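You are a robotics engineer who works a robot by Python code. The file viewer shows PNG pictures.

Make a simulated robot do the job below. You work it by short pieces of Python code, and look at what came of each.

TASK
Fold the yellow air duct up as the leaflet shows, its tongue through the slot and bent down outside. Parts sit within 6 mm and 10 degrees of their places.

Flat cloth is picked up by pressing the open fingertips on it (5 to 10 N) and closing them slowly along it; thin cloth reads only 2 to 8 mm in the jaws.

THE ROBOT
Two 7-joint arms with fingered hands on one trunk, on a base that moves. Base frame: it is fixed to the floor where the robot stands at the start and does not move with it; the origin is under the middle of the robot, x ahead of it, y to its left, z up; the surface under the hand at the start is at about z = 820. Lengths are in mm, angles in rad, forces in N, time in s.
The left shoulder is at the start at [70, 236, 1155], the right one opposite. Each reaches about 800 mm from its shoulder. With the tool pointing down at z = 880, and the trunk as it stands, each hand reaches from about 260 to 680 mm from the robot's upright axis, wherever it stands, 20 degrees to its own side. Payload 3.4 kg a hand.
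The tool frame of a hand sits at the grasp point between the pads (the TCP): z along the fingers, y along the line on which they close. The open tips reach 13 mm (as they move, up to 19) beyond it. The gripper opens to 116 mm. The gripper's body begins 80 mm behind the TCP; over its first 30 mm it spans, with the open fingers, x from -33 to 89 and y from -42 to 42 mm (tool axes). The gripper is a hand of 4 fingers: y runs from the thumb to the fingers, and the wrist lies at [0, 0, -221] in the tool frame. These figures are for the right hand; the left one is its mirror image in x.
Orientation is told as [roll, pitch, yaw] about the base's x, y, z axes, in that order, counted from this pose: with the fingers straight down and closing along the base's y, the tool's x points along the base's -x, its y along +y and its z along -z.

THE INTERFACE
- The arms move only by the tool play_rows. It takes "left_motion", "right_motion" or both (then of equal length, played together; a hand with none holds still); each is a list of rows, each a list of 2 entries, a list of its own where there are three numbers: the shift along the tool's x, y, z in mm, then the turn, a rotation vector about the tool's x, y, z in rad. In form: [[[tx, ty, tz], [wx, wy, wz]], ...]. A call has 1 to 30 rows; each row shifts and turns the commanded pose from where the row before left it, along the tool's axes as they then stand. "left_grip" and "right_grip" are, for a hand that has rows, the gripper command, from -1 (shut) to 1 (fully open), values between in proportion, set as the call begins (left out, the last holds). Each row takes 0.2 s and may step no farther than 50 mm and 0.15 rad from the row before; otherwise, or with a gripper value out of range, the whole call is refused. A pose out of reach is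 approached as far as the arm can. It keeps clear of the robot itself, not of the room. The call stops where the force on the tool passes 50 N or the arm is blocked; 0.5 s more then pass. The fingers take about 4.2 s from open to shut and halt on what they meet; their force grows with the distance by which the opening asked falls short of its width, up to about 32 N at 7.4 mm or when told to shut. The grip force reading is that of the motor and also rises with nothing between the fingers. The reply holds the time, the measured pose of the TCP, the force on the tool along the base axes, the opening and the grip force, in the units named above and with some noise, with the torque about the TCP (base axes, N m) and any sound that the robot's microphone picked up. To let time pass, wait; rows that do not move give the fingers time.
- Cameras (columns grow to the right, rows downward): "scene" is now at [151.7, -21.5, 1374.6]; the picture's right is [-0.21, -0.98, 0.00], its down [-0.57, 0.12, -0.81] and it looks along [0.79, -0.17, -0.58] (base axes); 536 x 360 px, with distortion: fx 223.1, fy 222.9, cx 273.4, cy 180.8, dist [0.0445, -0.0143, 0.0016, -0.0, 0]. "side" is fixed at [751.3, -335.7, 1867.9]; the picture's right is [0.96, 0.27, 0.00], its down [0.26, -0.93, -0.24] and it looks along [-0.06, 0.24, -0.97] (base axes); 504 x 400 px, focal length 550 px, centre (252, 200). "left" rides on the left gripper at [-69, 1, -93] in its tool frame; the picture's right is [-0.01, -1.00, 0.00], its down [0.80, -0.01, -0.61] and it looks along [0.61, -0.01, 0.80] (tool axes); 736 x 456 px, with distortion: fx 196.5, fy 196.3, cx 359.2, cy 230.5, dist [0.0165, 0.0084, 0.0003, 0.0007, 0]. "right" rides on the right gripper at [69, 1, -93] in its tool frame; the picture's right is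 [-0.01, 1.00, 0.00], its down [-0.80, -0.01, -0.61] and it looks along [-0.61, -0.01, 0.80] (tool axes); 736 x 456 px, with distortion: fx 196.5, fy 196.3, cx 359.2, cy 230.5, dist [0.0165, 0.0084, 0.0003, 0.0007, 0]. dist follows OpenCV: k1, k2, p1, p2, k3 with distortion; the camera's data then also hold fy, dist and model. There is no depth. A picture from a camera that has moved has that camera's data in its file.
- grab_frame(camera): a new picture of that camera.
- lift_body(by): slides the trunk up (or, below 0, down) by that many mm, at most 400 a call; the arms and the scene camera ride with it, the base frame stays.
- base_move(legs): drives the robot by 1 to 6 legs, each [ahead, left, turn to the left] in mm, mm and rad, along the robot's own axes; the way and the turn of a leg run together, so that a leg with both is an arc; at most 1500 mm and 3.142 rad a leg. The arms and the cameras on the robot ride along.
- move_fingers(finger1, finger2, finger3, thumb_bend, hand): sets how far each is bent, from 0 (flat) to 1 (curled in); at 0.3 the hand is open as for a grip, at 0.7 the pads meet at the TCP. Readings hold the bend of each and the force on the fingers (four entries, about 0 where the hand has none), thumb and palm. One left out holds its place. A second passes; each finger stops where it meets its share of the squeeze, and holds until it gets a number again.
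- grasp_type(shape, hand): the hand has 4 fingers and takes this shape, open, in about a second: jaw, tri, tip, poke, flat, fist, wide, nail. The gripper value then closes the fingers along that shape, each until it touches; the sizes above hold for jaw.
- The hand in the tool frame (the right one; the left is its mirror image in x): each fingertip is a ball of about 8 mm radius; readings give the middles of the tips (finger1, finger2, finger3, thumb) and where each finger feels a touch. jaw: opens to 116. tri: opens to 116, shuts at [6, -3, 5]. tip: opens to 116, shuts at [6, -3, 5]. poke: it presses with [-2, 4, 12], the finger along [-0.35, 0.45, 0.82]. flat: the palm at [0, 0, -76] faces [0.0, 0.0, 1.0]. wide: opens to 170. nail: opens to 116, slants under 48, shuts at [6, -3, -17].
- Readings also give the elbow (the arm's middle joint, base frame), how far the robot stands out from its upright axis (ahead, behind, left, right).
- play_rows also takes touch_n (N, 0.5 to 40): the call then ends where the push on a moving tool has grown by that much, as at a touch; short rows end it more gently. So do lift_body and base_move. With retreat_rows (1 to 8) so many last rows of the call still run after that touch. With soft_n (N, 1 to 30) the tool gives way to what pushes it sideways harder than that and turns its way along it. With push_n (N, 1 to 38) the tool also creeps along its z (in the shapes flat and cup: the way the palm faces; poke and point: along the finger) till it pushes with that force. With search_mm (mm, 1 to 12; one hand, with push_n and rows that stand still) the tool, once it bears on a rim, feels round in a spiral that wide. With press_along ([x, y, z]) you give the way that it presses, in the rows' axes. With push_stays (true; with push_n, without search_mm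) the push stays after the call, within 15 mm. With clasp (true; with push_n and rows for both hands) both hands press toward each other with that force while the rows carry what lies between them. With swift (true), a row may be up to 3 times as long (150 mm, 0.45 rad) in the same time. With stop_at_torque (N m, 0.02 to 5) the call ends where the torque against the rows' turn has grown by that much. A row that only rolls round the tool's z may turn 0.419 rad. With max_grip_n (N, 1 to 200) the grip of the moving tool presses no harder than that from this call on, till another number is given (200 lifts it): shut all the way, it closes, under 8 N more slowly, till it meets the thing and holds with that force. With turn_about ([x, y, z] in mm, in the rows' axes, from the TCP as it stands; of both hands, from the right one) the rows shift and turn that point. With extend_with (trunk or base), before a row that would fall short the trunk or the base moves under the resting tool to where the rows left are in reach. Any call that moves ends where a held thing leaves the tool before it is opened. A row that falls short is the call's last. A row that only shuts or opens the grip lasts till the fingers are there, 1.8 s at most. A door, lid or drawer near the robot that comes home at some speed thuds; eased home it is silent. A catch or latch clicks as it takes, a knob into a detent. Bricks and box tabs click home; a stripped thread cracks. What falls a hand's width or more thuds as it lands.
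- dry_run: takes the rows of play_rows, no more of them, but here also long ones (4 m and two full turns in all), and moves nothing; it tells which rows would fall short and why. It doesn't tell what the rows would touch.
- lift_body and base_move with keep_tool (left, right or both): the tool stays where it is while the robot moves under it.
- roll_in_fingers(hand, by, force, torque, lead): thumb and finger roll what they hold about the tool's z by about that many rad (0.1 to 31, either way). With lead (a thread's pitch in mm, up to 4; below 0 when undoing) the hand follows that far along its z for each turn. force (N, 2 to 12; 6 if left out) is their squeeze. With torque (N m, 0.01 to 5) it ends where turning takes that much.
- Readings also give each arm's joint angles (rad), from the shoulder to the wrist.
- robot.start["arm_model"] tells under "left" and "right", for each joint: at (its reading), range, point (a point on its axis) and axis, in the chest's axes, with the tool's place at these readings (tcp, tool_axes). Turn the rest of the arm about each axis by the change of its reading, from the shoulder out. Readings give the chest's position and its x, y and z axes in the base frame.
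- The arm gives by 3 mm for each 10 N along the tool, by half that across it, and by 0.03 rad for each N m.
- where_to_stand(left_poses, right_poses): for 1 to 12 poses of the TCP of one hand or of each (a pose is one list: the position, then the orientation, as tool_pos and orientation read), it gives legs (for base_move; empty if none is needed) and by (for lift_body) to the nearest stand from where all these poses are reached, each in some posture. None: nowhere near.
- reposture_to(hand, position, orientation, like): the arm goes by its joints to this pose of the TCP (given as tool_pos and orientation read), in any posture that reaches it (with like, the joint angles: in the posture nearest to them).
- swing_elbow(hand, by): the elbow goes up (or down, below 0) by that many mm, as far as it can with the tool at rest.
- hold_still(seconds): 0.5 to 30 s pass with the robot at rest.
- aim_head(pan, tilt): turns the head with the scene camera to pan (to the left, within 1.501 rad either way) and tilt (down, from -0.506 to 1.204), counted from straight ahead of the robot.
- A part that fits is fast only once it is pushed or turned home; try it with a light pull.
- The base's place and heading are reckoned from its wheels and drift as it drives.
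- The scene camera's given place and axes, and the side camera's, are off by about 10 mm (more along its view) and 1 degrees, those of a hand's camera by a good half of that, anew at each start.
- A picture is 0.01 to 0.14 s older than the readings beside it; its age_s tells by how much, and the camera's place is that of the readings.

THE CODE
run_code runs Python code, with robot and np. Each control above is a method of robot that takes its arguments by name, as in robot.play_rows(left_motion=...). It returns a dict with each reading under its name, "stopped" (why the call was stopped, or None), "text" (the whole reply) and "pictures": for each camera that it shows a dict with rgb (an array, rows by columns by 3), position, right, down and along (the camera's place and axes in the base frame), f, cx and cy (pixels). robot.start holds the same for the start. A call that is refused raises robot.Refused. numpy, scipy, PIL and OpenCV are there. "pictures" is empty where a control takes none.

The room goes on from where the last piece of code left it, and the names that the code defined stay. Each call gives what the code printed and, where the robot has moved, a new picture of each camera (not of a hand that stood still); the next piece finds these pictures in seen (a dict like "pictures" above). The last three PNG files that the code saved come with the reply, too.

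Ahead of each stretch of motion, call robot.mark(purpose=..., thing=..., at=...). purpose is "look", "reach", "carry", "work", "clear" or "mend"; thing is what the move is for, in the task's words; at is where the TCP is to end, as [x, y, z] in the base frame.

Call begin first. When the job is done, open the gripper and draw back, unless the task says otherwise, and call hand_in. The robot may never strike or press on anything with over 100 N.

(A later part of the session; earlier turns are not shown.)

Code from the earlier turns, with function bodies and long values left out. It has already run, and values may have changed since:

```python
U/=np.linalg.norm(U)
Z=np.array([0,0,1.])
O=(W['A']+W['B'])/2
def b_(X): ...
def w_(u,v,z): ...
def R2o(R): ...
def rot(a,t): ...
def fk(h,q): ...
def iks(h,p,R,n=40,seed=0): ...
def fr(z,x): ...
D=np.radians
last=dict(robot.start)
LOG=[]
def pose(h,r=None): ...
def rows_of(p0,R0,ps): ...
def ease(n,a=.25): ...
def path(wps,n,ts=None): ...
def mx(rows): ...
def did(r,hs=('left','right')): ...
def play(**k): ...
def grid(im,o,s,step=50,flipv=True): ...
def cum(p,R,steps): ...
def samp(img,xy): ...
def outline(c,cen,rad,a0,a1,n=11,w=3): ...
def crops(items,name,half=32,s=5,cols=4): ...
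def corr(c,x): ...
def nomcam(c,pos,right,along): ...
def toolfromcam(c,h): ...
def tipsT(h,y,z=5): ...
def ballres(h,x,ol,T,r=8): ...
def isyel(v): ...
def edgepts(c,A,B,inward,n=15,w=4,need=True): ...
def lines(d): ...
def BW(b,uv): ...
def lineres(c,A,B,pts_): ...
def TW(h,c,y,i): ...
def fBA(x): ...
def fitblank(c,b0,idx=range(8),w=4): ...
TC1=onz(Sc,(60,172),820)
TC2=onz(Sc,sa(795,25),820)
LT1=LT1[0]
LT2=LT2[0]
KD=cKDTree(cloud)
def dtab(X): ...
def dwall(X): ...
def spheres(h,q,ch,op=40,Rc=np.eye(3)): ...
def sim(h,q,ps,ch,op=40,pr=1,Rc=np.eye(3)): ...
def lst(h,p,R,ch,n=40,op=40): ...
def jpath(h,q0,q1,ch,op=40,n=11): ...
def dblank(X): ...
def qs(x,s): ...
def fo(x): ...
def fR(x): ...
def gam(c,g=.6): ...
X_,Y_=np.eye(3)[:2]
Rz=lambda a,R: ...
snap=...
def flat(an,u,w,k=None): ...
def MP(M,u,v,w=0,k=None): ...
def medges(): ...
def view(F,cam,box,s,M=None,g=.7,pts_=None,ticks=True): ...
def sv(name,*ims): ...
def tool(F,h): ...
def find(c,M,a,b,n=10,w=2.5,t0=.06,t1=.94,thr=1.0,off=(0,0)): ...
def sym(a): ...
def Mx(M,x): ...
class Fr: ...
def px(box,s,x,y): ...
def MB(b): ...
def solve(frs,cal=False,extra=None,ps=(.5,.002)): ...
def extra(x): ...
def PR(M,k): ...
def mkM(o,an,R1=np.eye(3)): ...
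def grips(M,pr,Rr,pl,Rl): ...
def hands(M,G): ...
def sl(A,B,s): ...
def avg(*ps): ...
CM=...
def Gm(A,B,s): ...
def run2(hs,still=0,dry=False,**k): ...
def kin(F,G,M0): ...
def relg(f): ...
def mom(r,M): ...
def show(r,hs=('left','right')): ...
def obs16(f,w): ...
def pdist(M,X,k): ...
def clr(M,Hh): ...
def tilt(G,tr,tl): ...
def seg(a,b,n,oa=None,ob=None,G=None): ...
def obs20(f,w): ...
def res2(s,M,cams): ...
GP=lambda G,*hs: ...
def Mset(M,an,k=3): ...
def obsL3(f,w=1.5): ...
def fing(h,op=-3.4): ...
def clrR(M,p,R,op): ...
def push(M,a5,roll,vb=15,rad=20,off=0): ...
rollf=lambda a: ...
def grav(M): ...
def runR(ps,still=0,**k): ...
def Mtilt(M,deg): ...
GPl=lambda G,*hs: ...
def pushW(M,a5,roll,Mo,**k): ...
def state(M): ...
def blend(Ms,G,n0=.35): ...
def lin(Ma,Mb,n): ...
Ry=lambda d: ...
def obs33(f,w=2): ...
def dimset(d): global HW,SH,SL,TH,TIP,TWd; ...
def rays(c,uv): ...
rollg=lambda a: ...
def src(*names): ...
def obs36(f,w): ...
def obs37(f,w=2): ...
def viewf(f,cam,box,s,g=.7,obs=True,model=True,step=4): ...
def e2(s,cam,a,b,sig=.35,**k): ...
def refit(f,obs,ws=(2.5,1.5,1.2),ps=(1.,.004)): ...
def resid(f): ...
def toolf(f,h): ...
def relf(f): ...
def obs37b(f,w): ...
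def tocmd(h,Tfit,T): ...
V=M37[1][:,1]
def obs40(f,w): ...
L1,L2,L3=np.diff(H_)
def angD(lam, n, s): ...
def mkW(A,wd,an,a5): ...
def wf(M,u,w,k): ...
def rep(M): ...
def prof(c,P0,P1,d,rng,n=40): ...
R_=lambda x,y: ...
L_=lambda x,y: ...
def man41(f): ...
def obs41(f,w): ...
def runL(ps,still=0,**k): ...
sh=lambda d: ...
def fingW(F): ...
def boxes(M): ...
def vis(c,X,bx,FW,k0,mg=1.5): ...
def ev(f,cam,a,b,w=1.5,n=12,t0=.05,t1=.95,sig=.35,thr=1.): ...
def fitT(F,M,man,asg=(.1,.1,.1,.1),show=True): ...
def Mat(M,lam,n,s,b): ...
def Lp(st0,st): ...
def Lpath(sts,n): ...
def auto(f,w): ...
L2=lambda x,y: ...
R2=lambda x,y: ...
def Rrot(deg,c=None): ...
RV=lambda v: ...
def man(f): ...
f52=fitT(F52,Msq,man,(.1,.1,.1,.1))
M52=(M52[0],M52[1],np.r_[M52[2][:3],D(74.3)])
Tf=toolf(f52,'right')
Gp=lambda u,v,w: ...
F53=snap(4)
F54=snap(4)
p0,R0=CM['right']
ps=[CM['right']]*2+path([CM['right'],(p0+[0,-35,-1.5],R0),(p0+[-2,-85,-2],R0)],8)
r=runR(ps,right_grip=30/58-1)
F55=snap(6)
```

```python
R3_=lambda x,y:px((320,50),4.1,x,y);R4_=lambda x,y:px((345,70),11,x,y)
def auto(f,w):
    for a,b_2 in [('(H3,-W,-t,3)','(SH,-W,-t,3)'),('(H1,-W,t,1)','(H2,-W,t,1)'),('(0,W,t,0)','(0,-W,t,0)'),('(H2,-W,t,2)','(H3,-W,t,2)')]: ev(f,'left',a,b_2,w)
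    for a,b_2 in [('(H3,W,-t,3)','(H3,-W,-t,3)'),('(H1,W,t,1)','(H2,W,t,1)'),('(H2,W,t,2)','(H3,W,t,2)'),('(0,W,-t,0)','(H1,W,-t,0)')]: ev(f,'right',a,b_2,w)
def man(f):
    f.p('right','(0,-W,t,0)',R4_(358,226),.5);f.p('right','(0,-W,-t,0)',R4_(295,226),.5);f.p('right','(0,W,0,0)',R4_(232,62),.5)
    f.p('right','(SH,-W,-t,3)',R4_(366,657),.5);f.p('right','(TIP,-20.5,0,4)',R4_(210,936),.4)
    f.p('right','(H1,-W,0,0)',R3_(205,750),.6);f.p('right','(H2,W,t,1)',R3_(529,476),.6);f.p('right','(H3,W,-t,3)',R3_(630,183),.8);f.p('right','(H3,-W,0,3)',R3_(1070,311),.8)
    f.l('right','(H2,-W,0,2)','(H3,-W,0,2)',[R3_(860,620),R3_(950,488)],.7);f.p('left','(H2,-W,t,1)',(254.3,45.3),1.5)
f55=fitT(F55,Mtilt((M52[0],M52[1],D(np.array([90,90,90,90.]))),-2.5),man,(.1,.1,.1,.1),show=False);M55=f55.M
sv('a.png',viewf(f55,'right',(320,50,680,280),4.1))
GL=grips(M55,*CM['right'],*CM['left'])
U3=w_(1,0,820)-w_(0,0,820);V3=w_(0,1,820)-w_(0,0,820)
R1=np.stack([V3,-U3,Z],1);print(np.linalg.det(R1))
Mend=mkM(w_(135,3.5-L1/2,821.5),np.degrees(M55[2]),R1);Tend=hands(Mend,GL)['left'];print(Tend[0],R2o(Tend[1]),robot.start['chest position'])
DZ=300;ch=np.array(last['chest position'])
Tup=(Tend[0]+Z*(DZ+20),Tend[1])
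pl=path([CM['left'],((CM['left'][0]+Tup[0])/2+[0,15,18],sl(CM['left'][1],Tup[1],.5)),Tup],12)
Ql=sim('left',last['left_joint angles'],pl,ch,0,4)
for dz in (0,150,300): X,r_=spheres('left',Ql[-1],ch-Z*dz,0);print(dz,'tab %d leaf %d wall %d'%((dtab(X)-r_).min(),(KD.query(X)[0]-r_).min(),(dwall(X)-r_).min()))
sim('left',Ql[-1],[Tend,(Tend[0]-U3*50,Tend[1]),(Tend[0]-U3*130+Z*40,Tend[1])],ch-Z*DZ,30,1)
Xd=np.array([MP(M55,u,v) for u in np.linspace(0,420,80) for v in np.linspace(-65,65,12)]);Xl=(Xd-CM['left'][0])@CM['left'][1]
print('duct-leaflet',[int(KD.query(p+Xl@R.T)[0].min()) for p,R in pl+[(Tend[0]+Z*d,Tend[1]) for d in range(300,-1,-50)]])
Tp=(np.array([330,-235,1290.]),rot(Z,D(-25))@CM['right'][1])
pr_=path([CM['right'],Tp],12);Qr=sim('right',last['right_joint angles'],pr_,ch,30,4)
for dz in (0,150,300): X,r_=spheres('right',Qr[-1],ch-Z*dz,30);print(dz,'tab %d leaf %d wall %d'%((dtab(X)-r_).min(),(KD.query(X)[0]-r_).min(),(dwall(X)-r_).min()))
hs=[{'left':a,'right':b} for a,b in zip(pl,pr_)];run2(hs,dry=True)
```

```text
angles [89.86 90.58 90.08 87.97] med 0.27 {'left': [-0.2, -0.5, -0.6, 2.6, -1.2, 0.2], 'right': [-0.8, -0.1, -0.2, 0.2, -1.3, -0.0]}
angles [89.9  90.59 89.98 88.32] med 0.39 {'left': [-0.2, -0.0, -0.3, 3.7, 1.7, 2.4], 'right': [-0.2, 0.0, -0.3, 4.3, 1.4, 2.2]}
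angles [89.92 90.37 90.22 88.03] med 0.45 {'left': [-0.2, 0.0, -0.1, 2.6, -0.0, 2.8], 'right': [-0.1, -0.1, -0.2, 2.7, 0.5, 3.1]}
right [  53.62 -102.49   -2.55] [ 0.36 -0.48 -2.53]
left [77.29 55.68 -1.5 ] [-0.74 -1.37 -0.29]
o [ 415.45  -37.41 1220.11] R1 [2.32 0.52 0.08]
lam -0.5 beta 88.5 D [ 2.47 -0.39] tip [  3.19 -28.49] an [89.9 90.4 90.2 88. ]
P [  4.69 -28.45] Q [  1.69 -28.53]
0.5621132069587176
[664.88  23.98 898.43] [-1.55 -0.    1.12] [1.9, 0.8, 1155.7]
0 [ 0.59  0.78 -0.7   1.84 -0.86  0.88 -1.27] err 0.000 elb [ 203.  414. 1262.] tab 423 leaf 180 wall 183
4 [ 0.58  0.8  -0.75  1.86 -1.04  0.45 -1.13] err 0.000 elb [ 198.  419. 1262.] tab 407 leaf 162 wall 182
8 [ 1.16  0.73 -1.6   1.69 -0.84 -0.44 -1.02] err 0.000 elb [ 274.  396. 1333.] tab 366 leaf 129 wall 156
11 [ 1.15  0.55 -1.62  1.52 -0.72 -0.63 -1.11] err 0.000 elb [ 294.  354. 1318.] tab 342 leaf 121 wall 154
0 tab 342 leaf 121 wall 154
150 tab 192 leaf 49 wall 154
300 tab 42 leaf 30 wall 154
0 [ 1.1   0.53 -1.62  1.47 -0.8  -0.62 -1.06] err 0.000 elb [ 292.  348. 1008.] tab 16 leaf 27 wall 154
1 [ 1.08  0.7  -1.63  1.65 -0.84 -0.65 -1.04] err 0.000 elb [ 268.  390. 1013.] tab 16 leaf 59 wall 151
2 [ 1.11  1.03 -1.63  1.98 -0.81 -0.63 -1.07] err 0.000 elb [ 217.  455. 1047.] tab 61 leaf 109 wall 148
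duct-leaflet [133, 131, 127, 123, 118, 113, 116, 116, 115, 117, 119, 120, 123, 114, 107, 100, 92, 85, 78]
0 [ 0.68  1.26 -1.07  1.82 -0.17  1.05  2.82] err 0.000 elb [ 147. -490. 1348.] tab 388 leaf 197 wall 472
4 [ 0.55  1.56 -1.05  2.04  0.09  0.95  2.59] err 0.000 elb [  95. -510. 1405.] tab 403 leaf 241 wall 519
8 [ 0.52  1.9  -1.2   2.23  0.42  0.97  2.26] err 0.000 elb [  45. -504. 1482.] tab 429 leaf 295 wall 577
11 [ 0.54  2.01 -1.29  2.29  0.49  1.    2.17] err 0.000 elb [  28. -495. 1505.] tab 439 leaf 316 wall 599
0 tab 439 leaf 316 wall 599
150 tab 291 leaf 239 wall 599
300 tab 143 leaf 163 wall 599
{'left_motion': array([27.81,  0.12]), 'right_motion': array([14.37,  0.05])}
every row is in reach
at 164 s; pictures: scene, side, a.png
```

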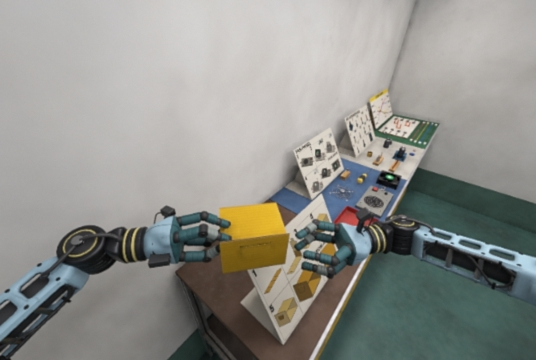

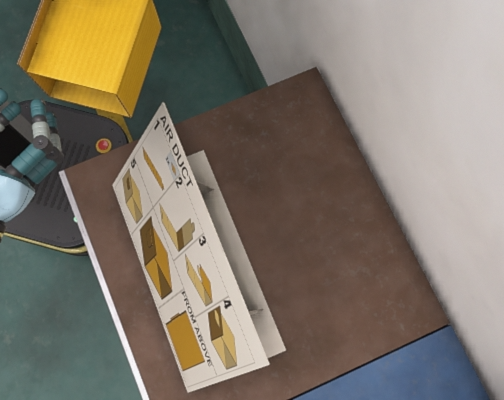

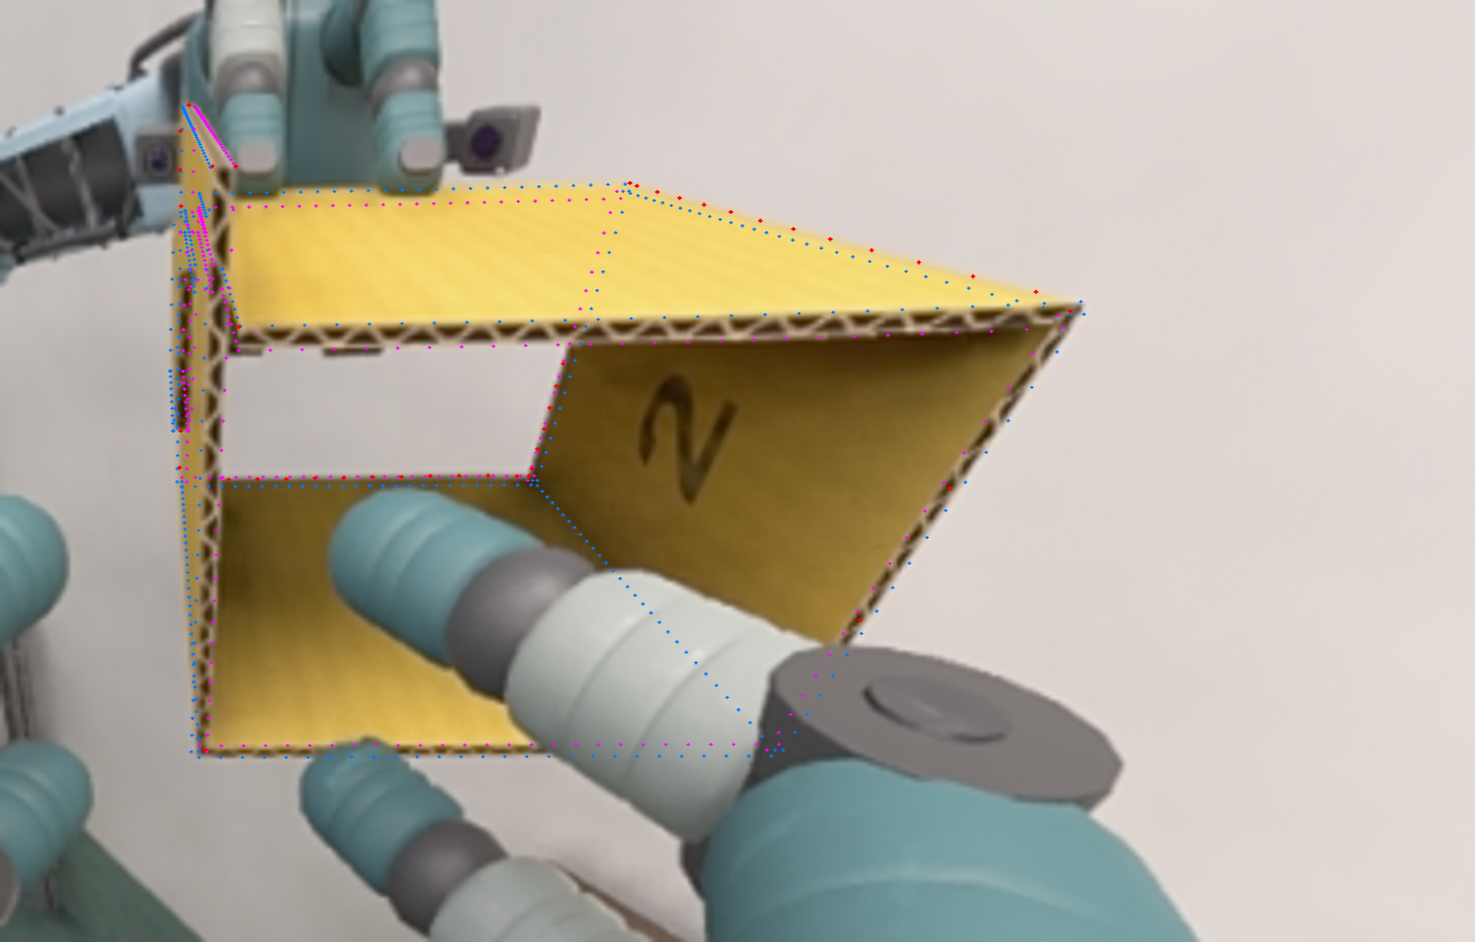

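```python
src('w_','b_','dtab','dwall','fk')
print(U,V,O,TC1,TC2,LT1,LT2)
print(KD.data.min(0),KD.data.max(0),len(KD.data))
```

```text
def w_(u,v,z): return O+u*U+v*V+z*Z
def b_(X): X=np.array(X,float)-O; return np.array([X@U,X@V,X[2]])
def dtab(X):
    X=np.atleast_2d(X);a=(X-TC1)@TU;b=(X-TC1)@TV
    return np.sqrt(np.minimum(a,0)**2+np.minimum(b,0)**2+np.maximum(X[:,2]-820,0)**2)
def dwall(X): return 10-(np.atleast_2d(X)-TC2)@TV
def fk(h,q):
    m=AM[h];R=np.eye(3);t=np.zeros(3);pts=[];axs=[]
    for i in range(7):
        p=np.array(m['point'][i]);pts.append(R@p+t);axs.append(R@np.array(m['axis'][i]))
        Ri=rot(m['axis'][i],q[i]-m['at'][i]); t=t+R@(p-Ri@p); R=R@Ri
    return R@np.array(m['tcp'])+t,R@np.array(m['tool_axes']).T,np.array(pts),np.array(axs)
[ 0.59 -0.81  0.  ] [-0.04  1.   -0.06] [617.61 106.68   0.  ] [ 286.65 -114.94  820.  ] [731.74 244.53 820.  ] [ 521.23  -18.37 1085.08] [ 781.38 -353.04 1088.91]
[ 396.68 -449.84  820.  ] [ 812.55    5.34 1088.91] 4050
at 164 s; pictures: none, as the robot has not moved
```

```python
V=np.cross(Z,U);print(V,b_(LT1),b_(TC2))
Rend=np.stack([V,-U,Z],1);print(np.linalg.det(Rend))
Mend=mkM(w_(135,15-L1/2,821.5),np.degrees(M55[2]),Rend);Tend=hands(Mend,GL)['left'];print(Tend[0],R2o(Tend[1]))
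DZ=300
Tup=(Tend[0]+Z*(DZ+20),Tend[1])
pl=path([CM['left'],((CM['left'][0]+Tup[0])/2+[0,10,15],sl(CM['left'][1],Tup[1],.5)),Tup],10)
Ql=sim('left',last['left_joint angles'],pl,ch,0,3)
for dz in (0,100,150,200,300): X,r_=spheres('left',Ql[-1],ch-Z*dz,0);print(dz,'tab %d leaf %d wall %d'%((dtab(X)-r_).min(),(KD.query(X)[0]-r_).min(),(dwall(X)-r_).min()))
sim('left',Ql[-1],[Tend,(Tend[0]-U*50,Tend[1]),(Tend[0]-U*130+Z*40,Tend[1])],ch-Z*DZ,30,1)
print('duct-leaflet',[int(KD.query(p+Xl@R.T)[0].min()) for p,R in pl+[(Tend[0]+Z*d,Tend[1]) for d in range(300,-1,-50)]])
Tp=(np.array([345,-190,1256.]),rot(Z,D(-25))@CM['right'][1])
pr_=path([CM['right'],Tp],10);Qr=sim('right',last['right_joint angles'],pr_,ch,30,3)
for dz in (0,150,300,340): X,r_=spheres('right',Qr[-1],ch-Z*dz,30);print(dz,'tab %d leaf %d wall %d'%((dtab(X)-r_).min(),(KD.query(X)[0]-r_).min(),(dwall(X)-r_).min()))
hs=[{'left':a,'right':b} for a,b in zip(pl,pr_)];run2(hs,dry=True)
print('duct-right',[int((np.linalg.norm((p+Xl@R.T)[:,None]-spheres('right',q,ch,30)[0],axis=2)-r_).min()) for (p,R),q in zip(pl,Qr)])
print([ (round(x['t']),x['chest position'][2]) for x in LOG[::4]])
```

```text
[ 0.81  0.59 -0.  ] [  43.54 -151.76 1085.08] [-43.33 173.64 820.  ]
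1.0
[657.69  38.7  897.3 ] [-1.55 -0.03  0.64]
0 [ 0.6   0.77 -0.7   1.83 -0.85  0.89 -1.27] err 0.000 elb [ 205.  413. 1262.] tab 423 leaf 179 wall 180
3 [ 0.61  0.71 -0.69  1.68 -0.91  0.75 -1.3 ] err 0.000 elb [ 212.  401. 1255.] tab 404 leaf 163 wall 154
6 [ 0.64  0.56 -0.71  1.46 -0.98  0.58 -1.37] err 0.000 elb [ 231.  365. 1241.] tab 370 leaf 141 wall 123
9 [ 0.65  0.42 -0.68  1.26 -0.99  0.5  -1.49] err 0.000 elb [ 243.  330. 1231.] tab 340 leaf 140 wall 99
0 tab 340 leaf 140 wall 99
100 tab 240 leaf 108 wall 99
150 tab 190 leaf 100 wall 99
200 tab 140 leaf 93 wall 99
300 tab 40 leaf 78 wall 99
0 [ 0.62  0.37 -0.64  1.2  -0.97  0.53 -1.57] err 0.000 elb [240. 320. 924.] tab 14 leaf 75 wall 99
1 [ 0.51  0.52 -0.6   1.38 -0.94  0.54 -1.55] err 0.000 elb [209. 357. 919.] tab 14 leaf 83 wall 96
2 [ 0.34  0.79 -0.47  1.67 -0.87  0.54 -1.45] err 0.000 elb [161. 420. 940.] tab 73 leaf 123 wall 93
duct-leaflet [132, 128, 122, 115, 107, 100, 100, 109, 117, 121, 113, 104, 96, 89, 82, 74, 67]
0 [ 0.68  1.27 -1.07  1.82 -0.17  1.04  2.82] err 0.000 elb [ 146. -490. 1348.] tab 387 leaf 197 wall 472
3 [ 0.54  1.47 -1.05  2.01  0.03  0.9   2.61] err 0.000 elb [ 107. -506. 1385.] tab 388 leaf 219 wall 502
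6 [ 0.46  1.7  -1.13  2.2   0.35  0.82  2.26] err 0.000 elb [  75. -511. 1436.] tab 394 leaf 247 wall 537
9 [ 0.46  1.82 -1.23  2.3   0.53  0.82  2.06] err 0.000 elb [  59. -508. 1462.] tab 398 leaf 265 wall 559
0 tab 398 leaf 265 wall 559
150 tab 252 leaf 188 wall 559
300 tab 103 leaf 112 wall 559
340 tab 63 leaf 92 wall 559
{'left_motion': array([30.48,  0.09]), 'right_motion': array([10.93,  0.06])}
every row is in reach
duct-right [26, 35, 75, 121, 167, 213, 258, 298, 320, 327]
[(4, 1156.7), (14, 1157.3), (26, 1201.5), (37, 1332.0), (49, 1421.4), (63, 1421.8), (72, 1423.5), (83, 1423.0), (93, 1421.1), (103, 1421.5), (115, 1421.2), (127, 1421.2), (136, 1421.2), (146, 1421.1), (155, 1421.1)]
at 164 s; pictures: scene, side
```

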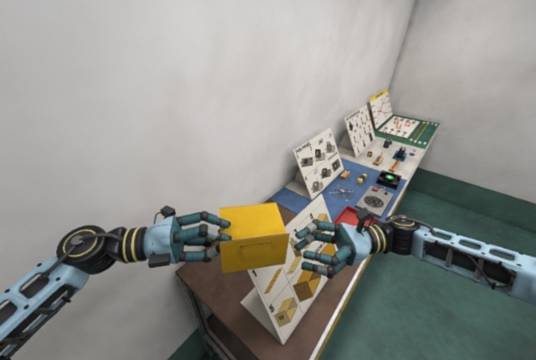

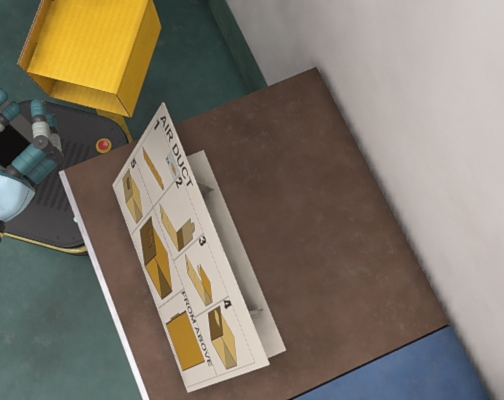

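```python
DZ=265;Tup=(Tend[0]+Z*(DZ+22),Tend[1])
pl=path([CM['left'],((CM['left'][0]+Tup[0])/2+[0,10,20],sl(CM['left'][1],Tup[1],.5)),Tup],11);pr_=path([CM['right'],Tp],11)
dl=[int(KD.query(p+Xl@R.T)[0].min()) for p,R in pl];print(dl)
hs=[{'left':a,'right':b} for a,b in zip(pl,pr_)]
robot.mark(purpose='carry',thing='yellow air duct',at=Tend[0].tolist())
assert min(dl)>60
r=run2(hs)
if r and not r['stopped'] and np.linalg.norm(pose('left')[0]-Tup[0])<6:
    ch=np.array(last['chest position']);ok=True
    for h in ('left','right'):
        for dz in (100,200,DZ):
            X,r_=spheres(h,last[h+'_joint angles'],ch-Z*dz,0 if h=='left' else 30);c=((dtab(X)-r_).min(),(KD.query(X)[0]-r_).min(),(dwall(X)-r_).min());print(h,dz,np.round(c));ok&=min(c)>30
    if ok:
        r=did(robot.lift_body(by=-DZ))
        for h in CM: CM[h]=(CM[h][0]-Z*DZ,CM[h][1]);print(h,pose(h)[0]-CM[h][0])
F56=snap(4);Mup=(Mend[0]+Z*22,Mend[1],Mend[2])
sv('a.png',view(F56,'left',(0,0,736,456),2,Mup));sv('b.png',view(F56,'side',(100,0,420,300),3,Mup))
```

```text
[132, 127, 119, 110, 99, 87, 82, 85, 96, 106, 109]
{'left_motion': array([29.53,  0.08]), 'right_motion': array([10.04,  0.05])}
every row is in reach
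t 167.1 stopped None chest [2.6, -1.7, 1421.1]
  * left joints allow a turn about the tool's z of [1.396, -5.76]
  * right joints allow a turn about the tool's z of [1.047, -5.76]
l tool_pos=[658.5, 37.3, 1184.6] orientation=[-1.551, -0.031, 0.633] contact_force=[-0.1, -0.4, -0.9] torque=[0.0, 0.02, -0.01] opening=0.0 finger forces=[22.2, 19.6, 19.6, 0.1, 22.2, 0.0] joint angles=[0.604, 0.36, -0.628, 1.185, -0.963, 0.55, -1.618] elbow=[240.8, 316.8, 1223.1]
r tool_pos=[343.7, -189.5, 1258.4] orientation=[-0.202, 1.564, -2.211] contact_force=[-1.1, 0.3, -0.3] torque=[-0.02, 0.0, 0.01] opening=30.9 finger forces=[0.0, 0.0, 0.0, 0.0, 0.1, 0.0] joint angles=[0.475, 1.836, -1.255, 2.318, 0.534, 0.817, 2.046] elbow=[57.5, -507.2, 1467.7]
right off [-1.3  0.5  2.4] [-0.02  0.25 -0.11]
left off [ 0.81 -1.4   0.3 ] [ 0.09  0.23 -0.19]
left 100 [210. 102. 101.]
left 200 [110.  87. 101.]
left 265 [ 45.  77. 101.]
right 100 [305. 218. 562.]
right 200 [206. 167. 562.]
right 265 [141. 134. 562.]
t 171.0 stopped None chest [2.6, -0.8, 1156.7]
l tool_pos=[658.9, 38.8, 919.5] orientation=[-1.552, -0.032, 0.635] contact_force=[-0.1, -0.9, -0.4] torque=[0.05, 0.02, 0.0] opening=0.0 finger forces=[21.9, 19.6, 19.5, 0.0, 22.0, 0.0] joint angles=[0.606, 0.36, -0.63, 1.183, -0.96, 0.548, -1.618] elbow=[236.9, 314.4, 953.0]
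r tool_pos=[344.5, -191.6, 993.4] orientation=[-0.261, 1.564, -2.273] contact_force=[0.4, 0.3, -0.3] torque=[-0.03, 0.01, -0.02] opening=30.9 finger forces=[0.0, 0.0, 0.0, 0.0, 0.0, 0.0] joint angles=[0.457, 1.84, -1.236, 2.318, 0.539, 0.82, 2.046] elbow=[59.0, -507.2, 1201.0]
right [-0.5 -1.6  2.4]
left [1.21 0.1  0.2 ]
at 171 s; pictures: scene, right, left, side, a.png, b.png
```

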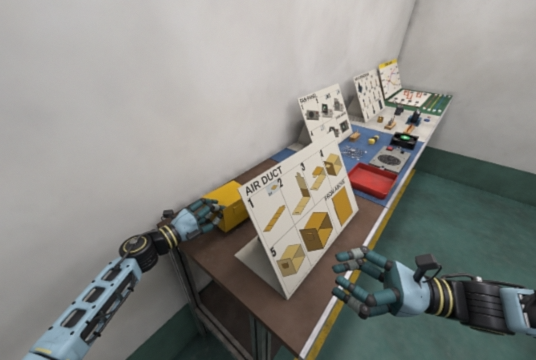

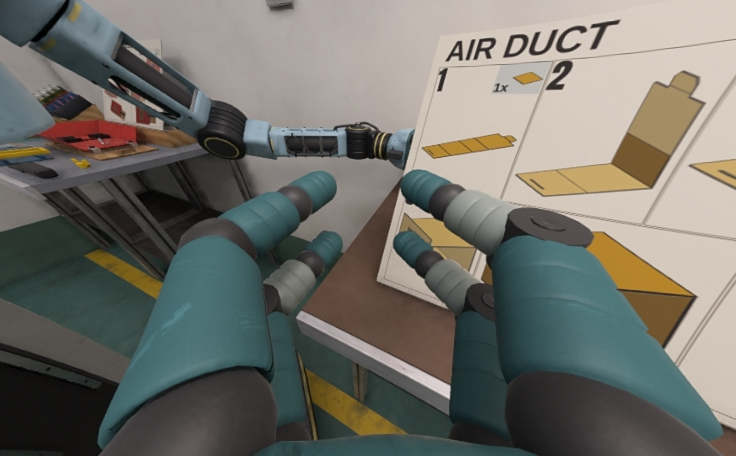

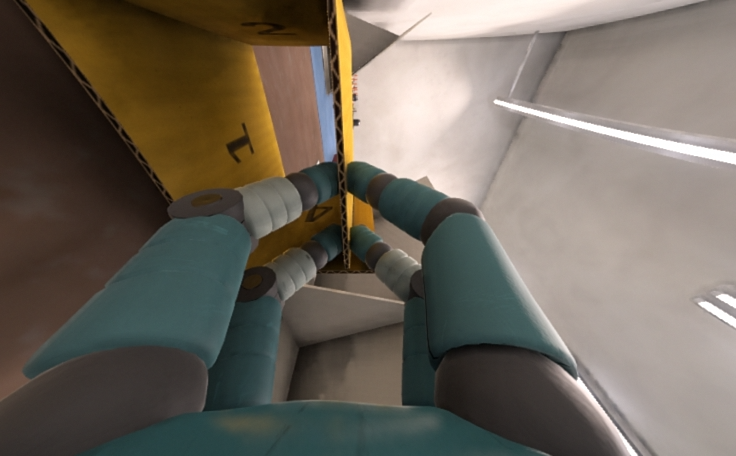

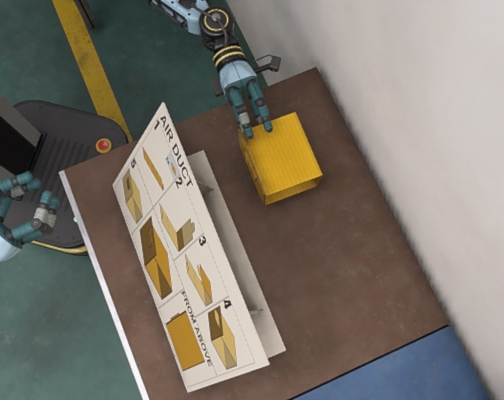

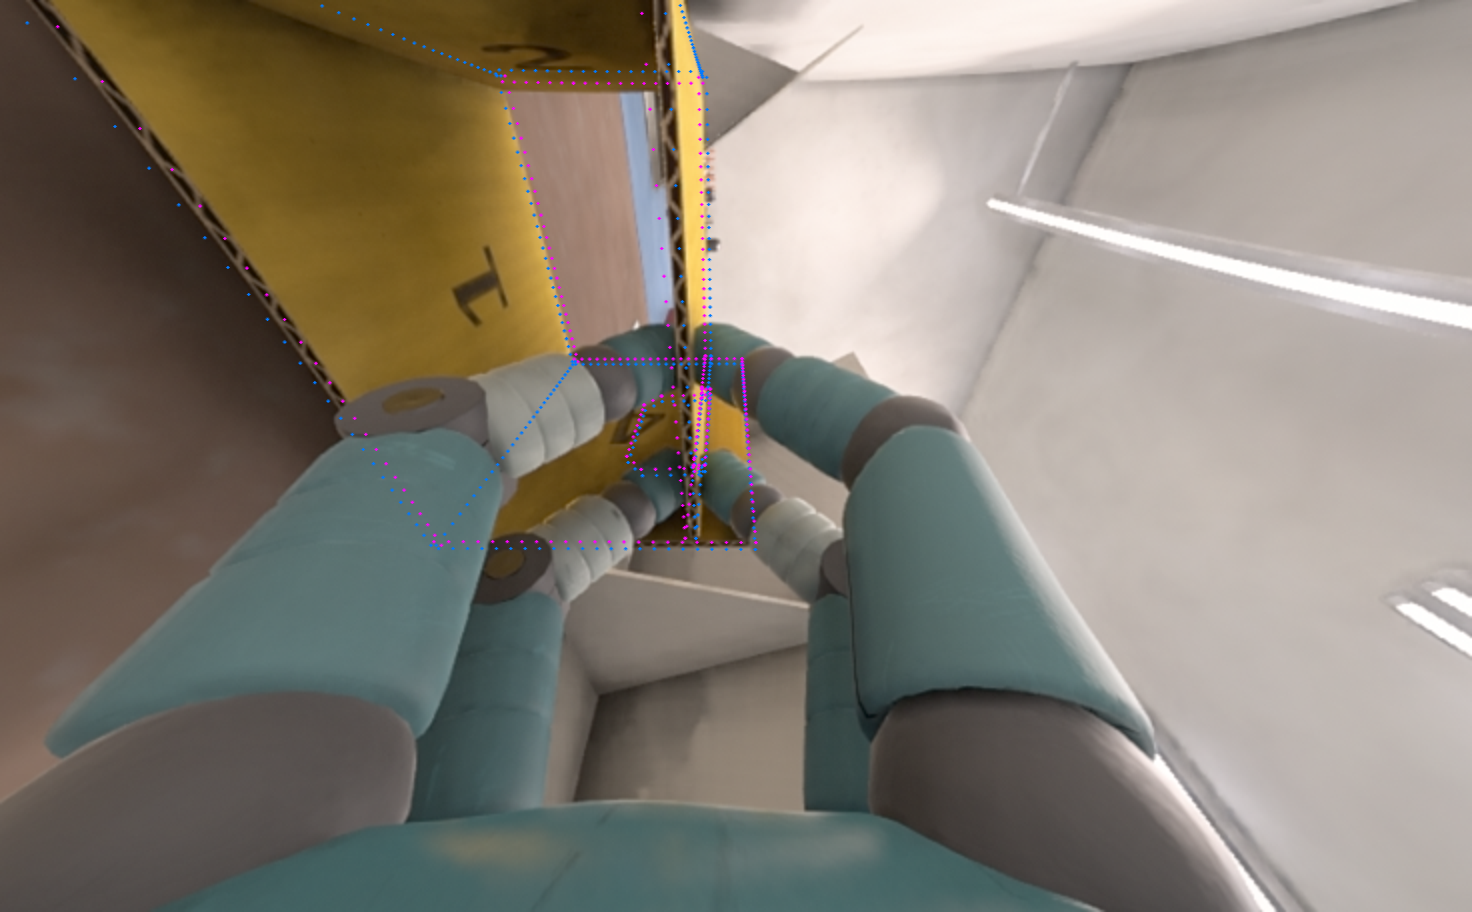

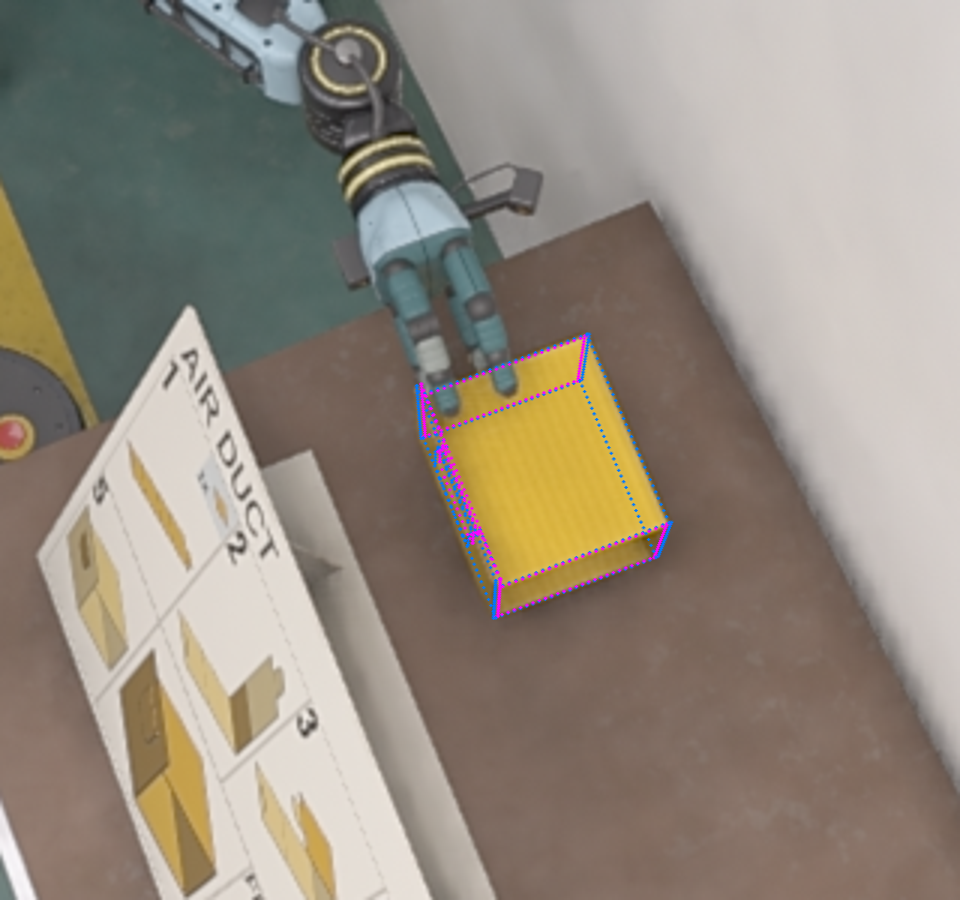

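```python
p0,R0=CM['left'];ps=[(p0-Z*d,R0) for d in np.cumsum([4,5,5,3.5,2]+[.6]*10)]
r=runL(ps,touch_n=2)
print(r['text'].split('\n')[0],pose('left')[0]-Tend[0])
F57=snap(3)
sv('a.png',view(F57,'left',(0,0,736,456),2,Mend))
```

```text
[5. 0.] every row is in reach
t 174.0 stopped stopped in row 13 (left hand): the force on the tool changed by as much as was asked; the commanded pose now lies on the row's line, as far along as the tool got chest [2.5, -0.8, 1156.7]
  * left joints allow a turn about the tool's z of [1.396, -5.76]
  * stopped in row 13 (left hand) the force on the tool changed by as much as was asked; the commanded pose now lies on the row's line, as far along as the tool got
l tool_pos=[658.2, 37.8, 897.3] orientation=[-1.554, -0.029, 0.634] contact_force=[-0.2, 0.2, 0.3] torque=[-0.02, -0.02, 0.0] opening=0.0 finger forces=[21.9, 19.5, 18.8, 0.1, 22.8, 0.1] joint angles=[0.588, 0.311, -0.593, 1.101, -0.939, 0.595, -1.712] elbow=[236.7, 303.7, 951.2]
off [0. 0. 0.]
t: 174.0 [ 0.51 -0.9   0.  ]
at 174 s; pictures: scene, left, side, a.png
```

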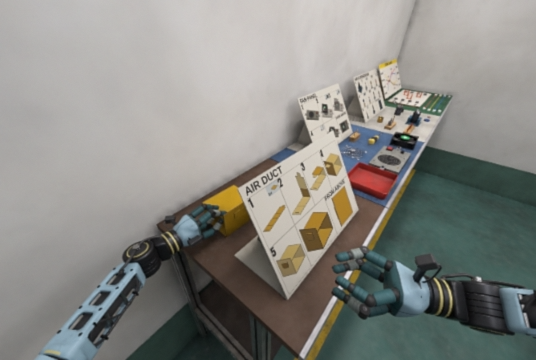

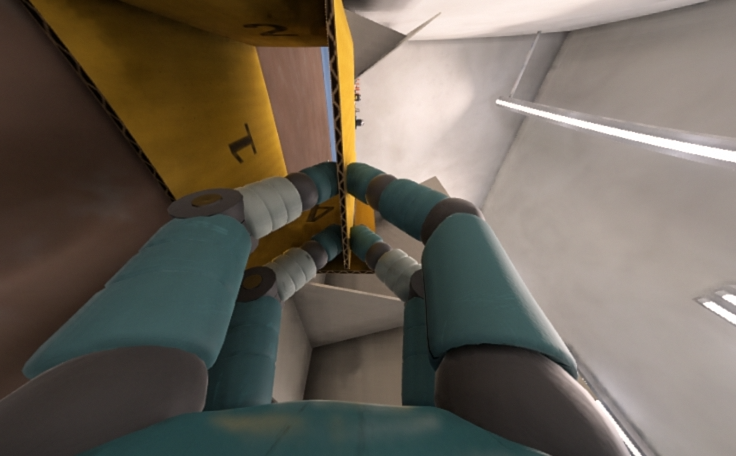

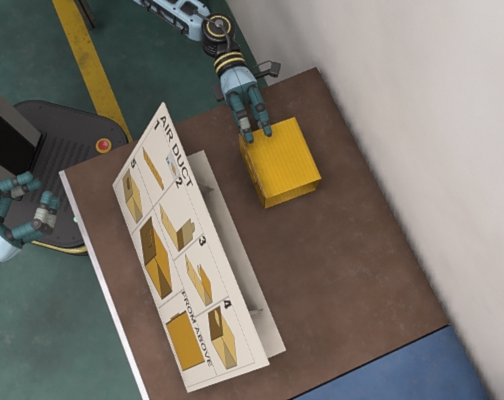

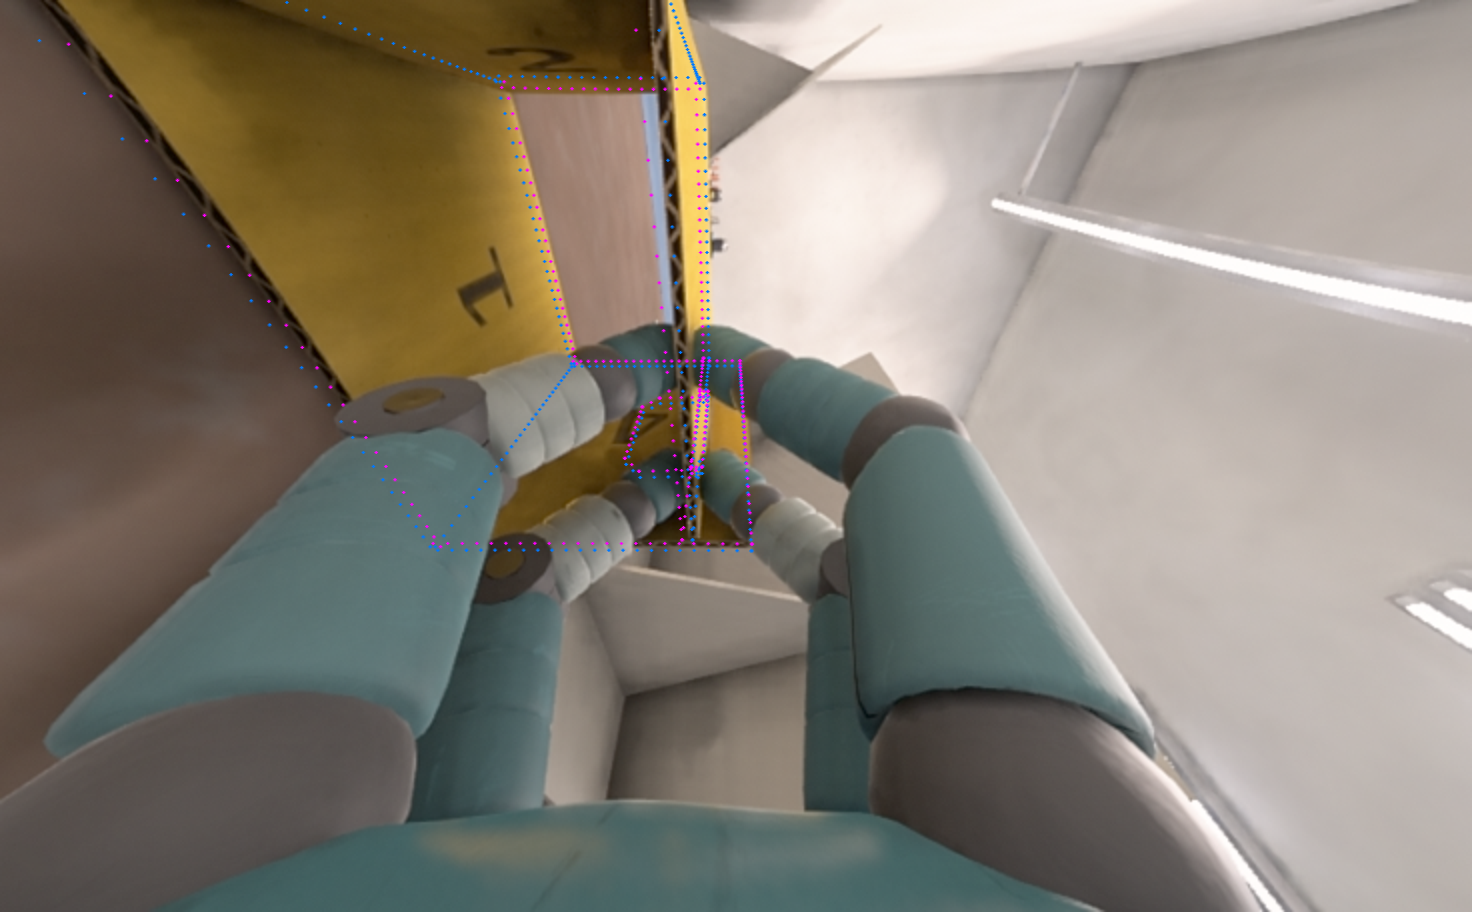

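```python
p0,R0=CM['left'];zt=R0[:,2]*[1,1,0]
pl=[CM['left']]*3+path([CM['left'],(p0-zt*20,R0),(p0-zt*45+Z*2,R0),(p0-zt*90+Z*35,R0),(p0-zt*140+Z*70,R0)],10)
sim('left',last['left_joint angles'],pl,np.array(last['chest position']),60,3)
hs=[{'left':a,'right':CM['right']} for a in pl]
robot.mark(purpose='clear',thing='yellow air duct',at=pl[-1][0].tolist())
r=run2(hs,left_grip=.4,right_grip=.4)
F58=snap(6)
sv('a.png',view(F58,'left',(150,40,420,260),5,None));sv('b.png',view(F58,'side',(200,80,360,240),6,Mend));sv('c.png',view(F58,'scene',(170,130,390,310),5))
```

```text
0 [ 0.59  0.3  -0.59  1.08 -0.94  0.6  -1.72] err 0.000 elb [238. 301. 950.] tab 8 leaf 73 wall 99
3 [ 0.58  0.31 -0.59  1.1  -0.94  0.6  -1.71] err 0.000 elb [236. 305. 949.] tab 8 leaf 74 wall 98
6 [ 0.46  0.48 -0.55  1.31 -0.91  0.6  -1.65] err 0.000 elb [202. 348. 944.] tab 15 leaf 83 wall 96
9 [ 0.37  0.69 -0.5   1.56 -0.89  0.56 -1.52] err 0.000 elb [173. 398. 961.] tab 63 leaf 109 wall 94
12 [ 0.3   0.8  -0.44  1.68 -0.85  0.56 -1.47] err 0.000 elb [154. 423. 974.] tab 98 leaf 131 wall 92
{'left_motion': array([22.27,  0.  ]), 'right_motion': array([0., 0.])}
every row is in reach
t 178.5 stopped None chest [1.1, -0.3, 1156.2]
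  * left joints allow a turn about the tool's z of [1.745, -5.76]
  * right joints allow a turn about the tool's z of [1.047, -5.76]
l tool_pos=[574.8, 150.5, 966.7] orientation=[-1.554, -0.029, 0.634] contact_force=[0.6, 0.8, 0.2] torque=[0.02, 0.0, -0.03] opening=80.4 finger forces=[0.0, 0.1, 0.0, 0.0, 0.1, 0.1] joint angles=[0.291, 0.803, -0.433, 1.695, -0.85, 0.552, -1.47] elbow=[148.4, 424.2, 972.6]
r tool_pos=[344.2, -189.9, 992.1] orientation=[-0.19, 1.563, -2.202] contact_force=[0.1, -0.7, 0.4] torque=[-0.01, 0.0, -0.03] opening=81.1 finger forces=[0.0, 0.1, 0.1, 0.1, 0.1, 0.0] joint angles=[0.457, 1.836, -1.236, 2.316, 0.539, 0.819, 2.046] elbow=[59.0, -507.2, 1201.0]
right off [-0.8  0.1  1.1] [-0.07  0.28 -0.28]
left off [-0.42 -0.04 -0.6 ] [ 0. -0. -0.]
at 179 s; pictures: scene, right, left, side, a.png, b.png, c.png
```

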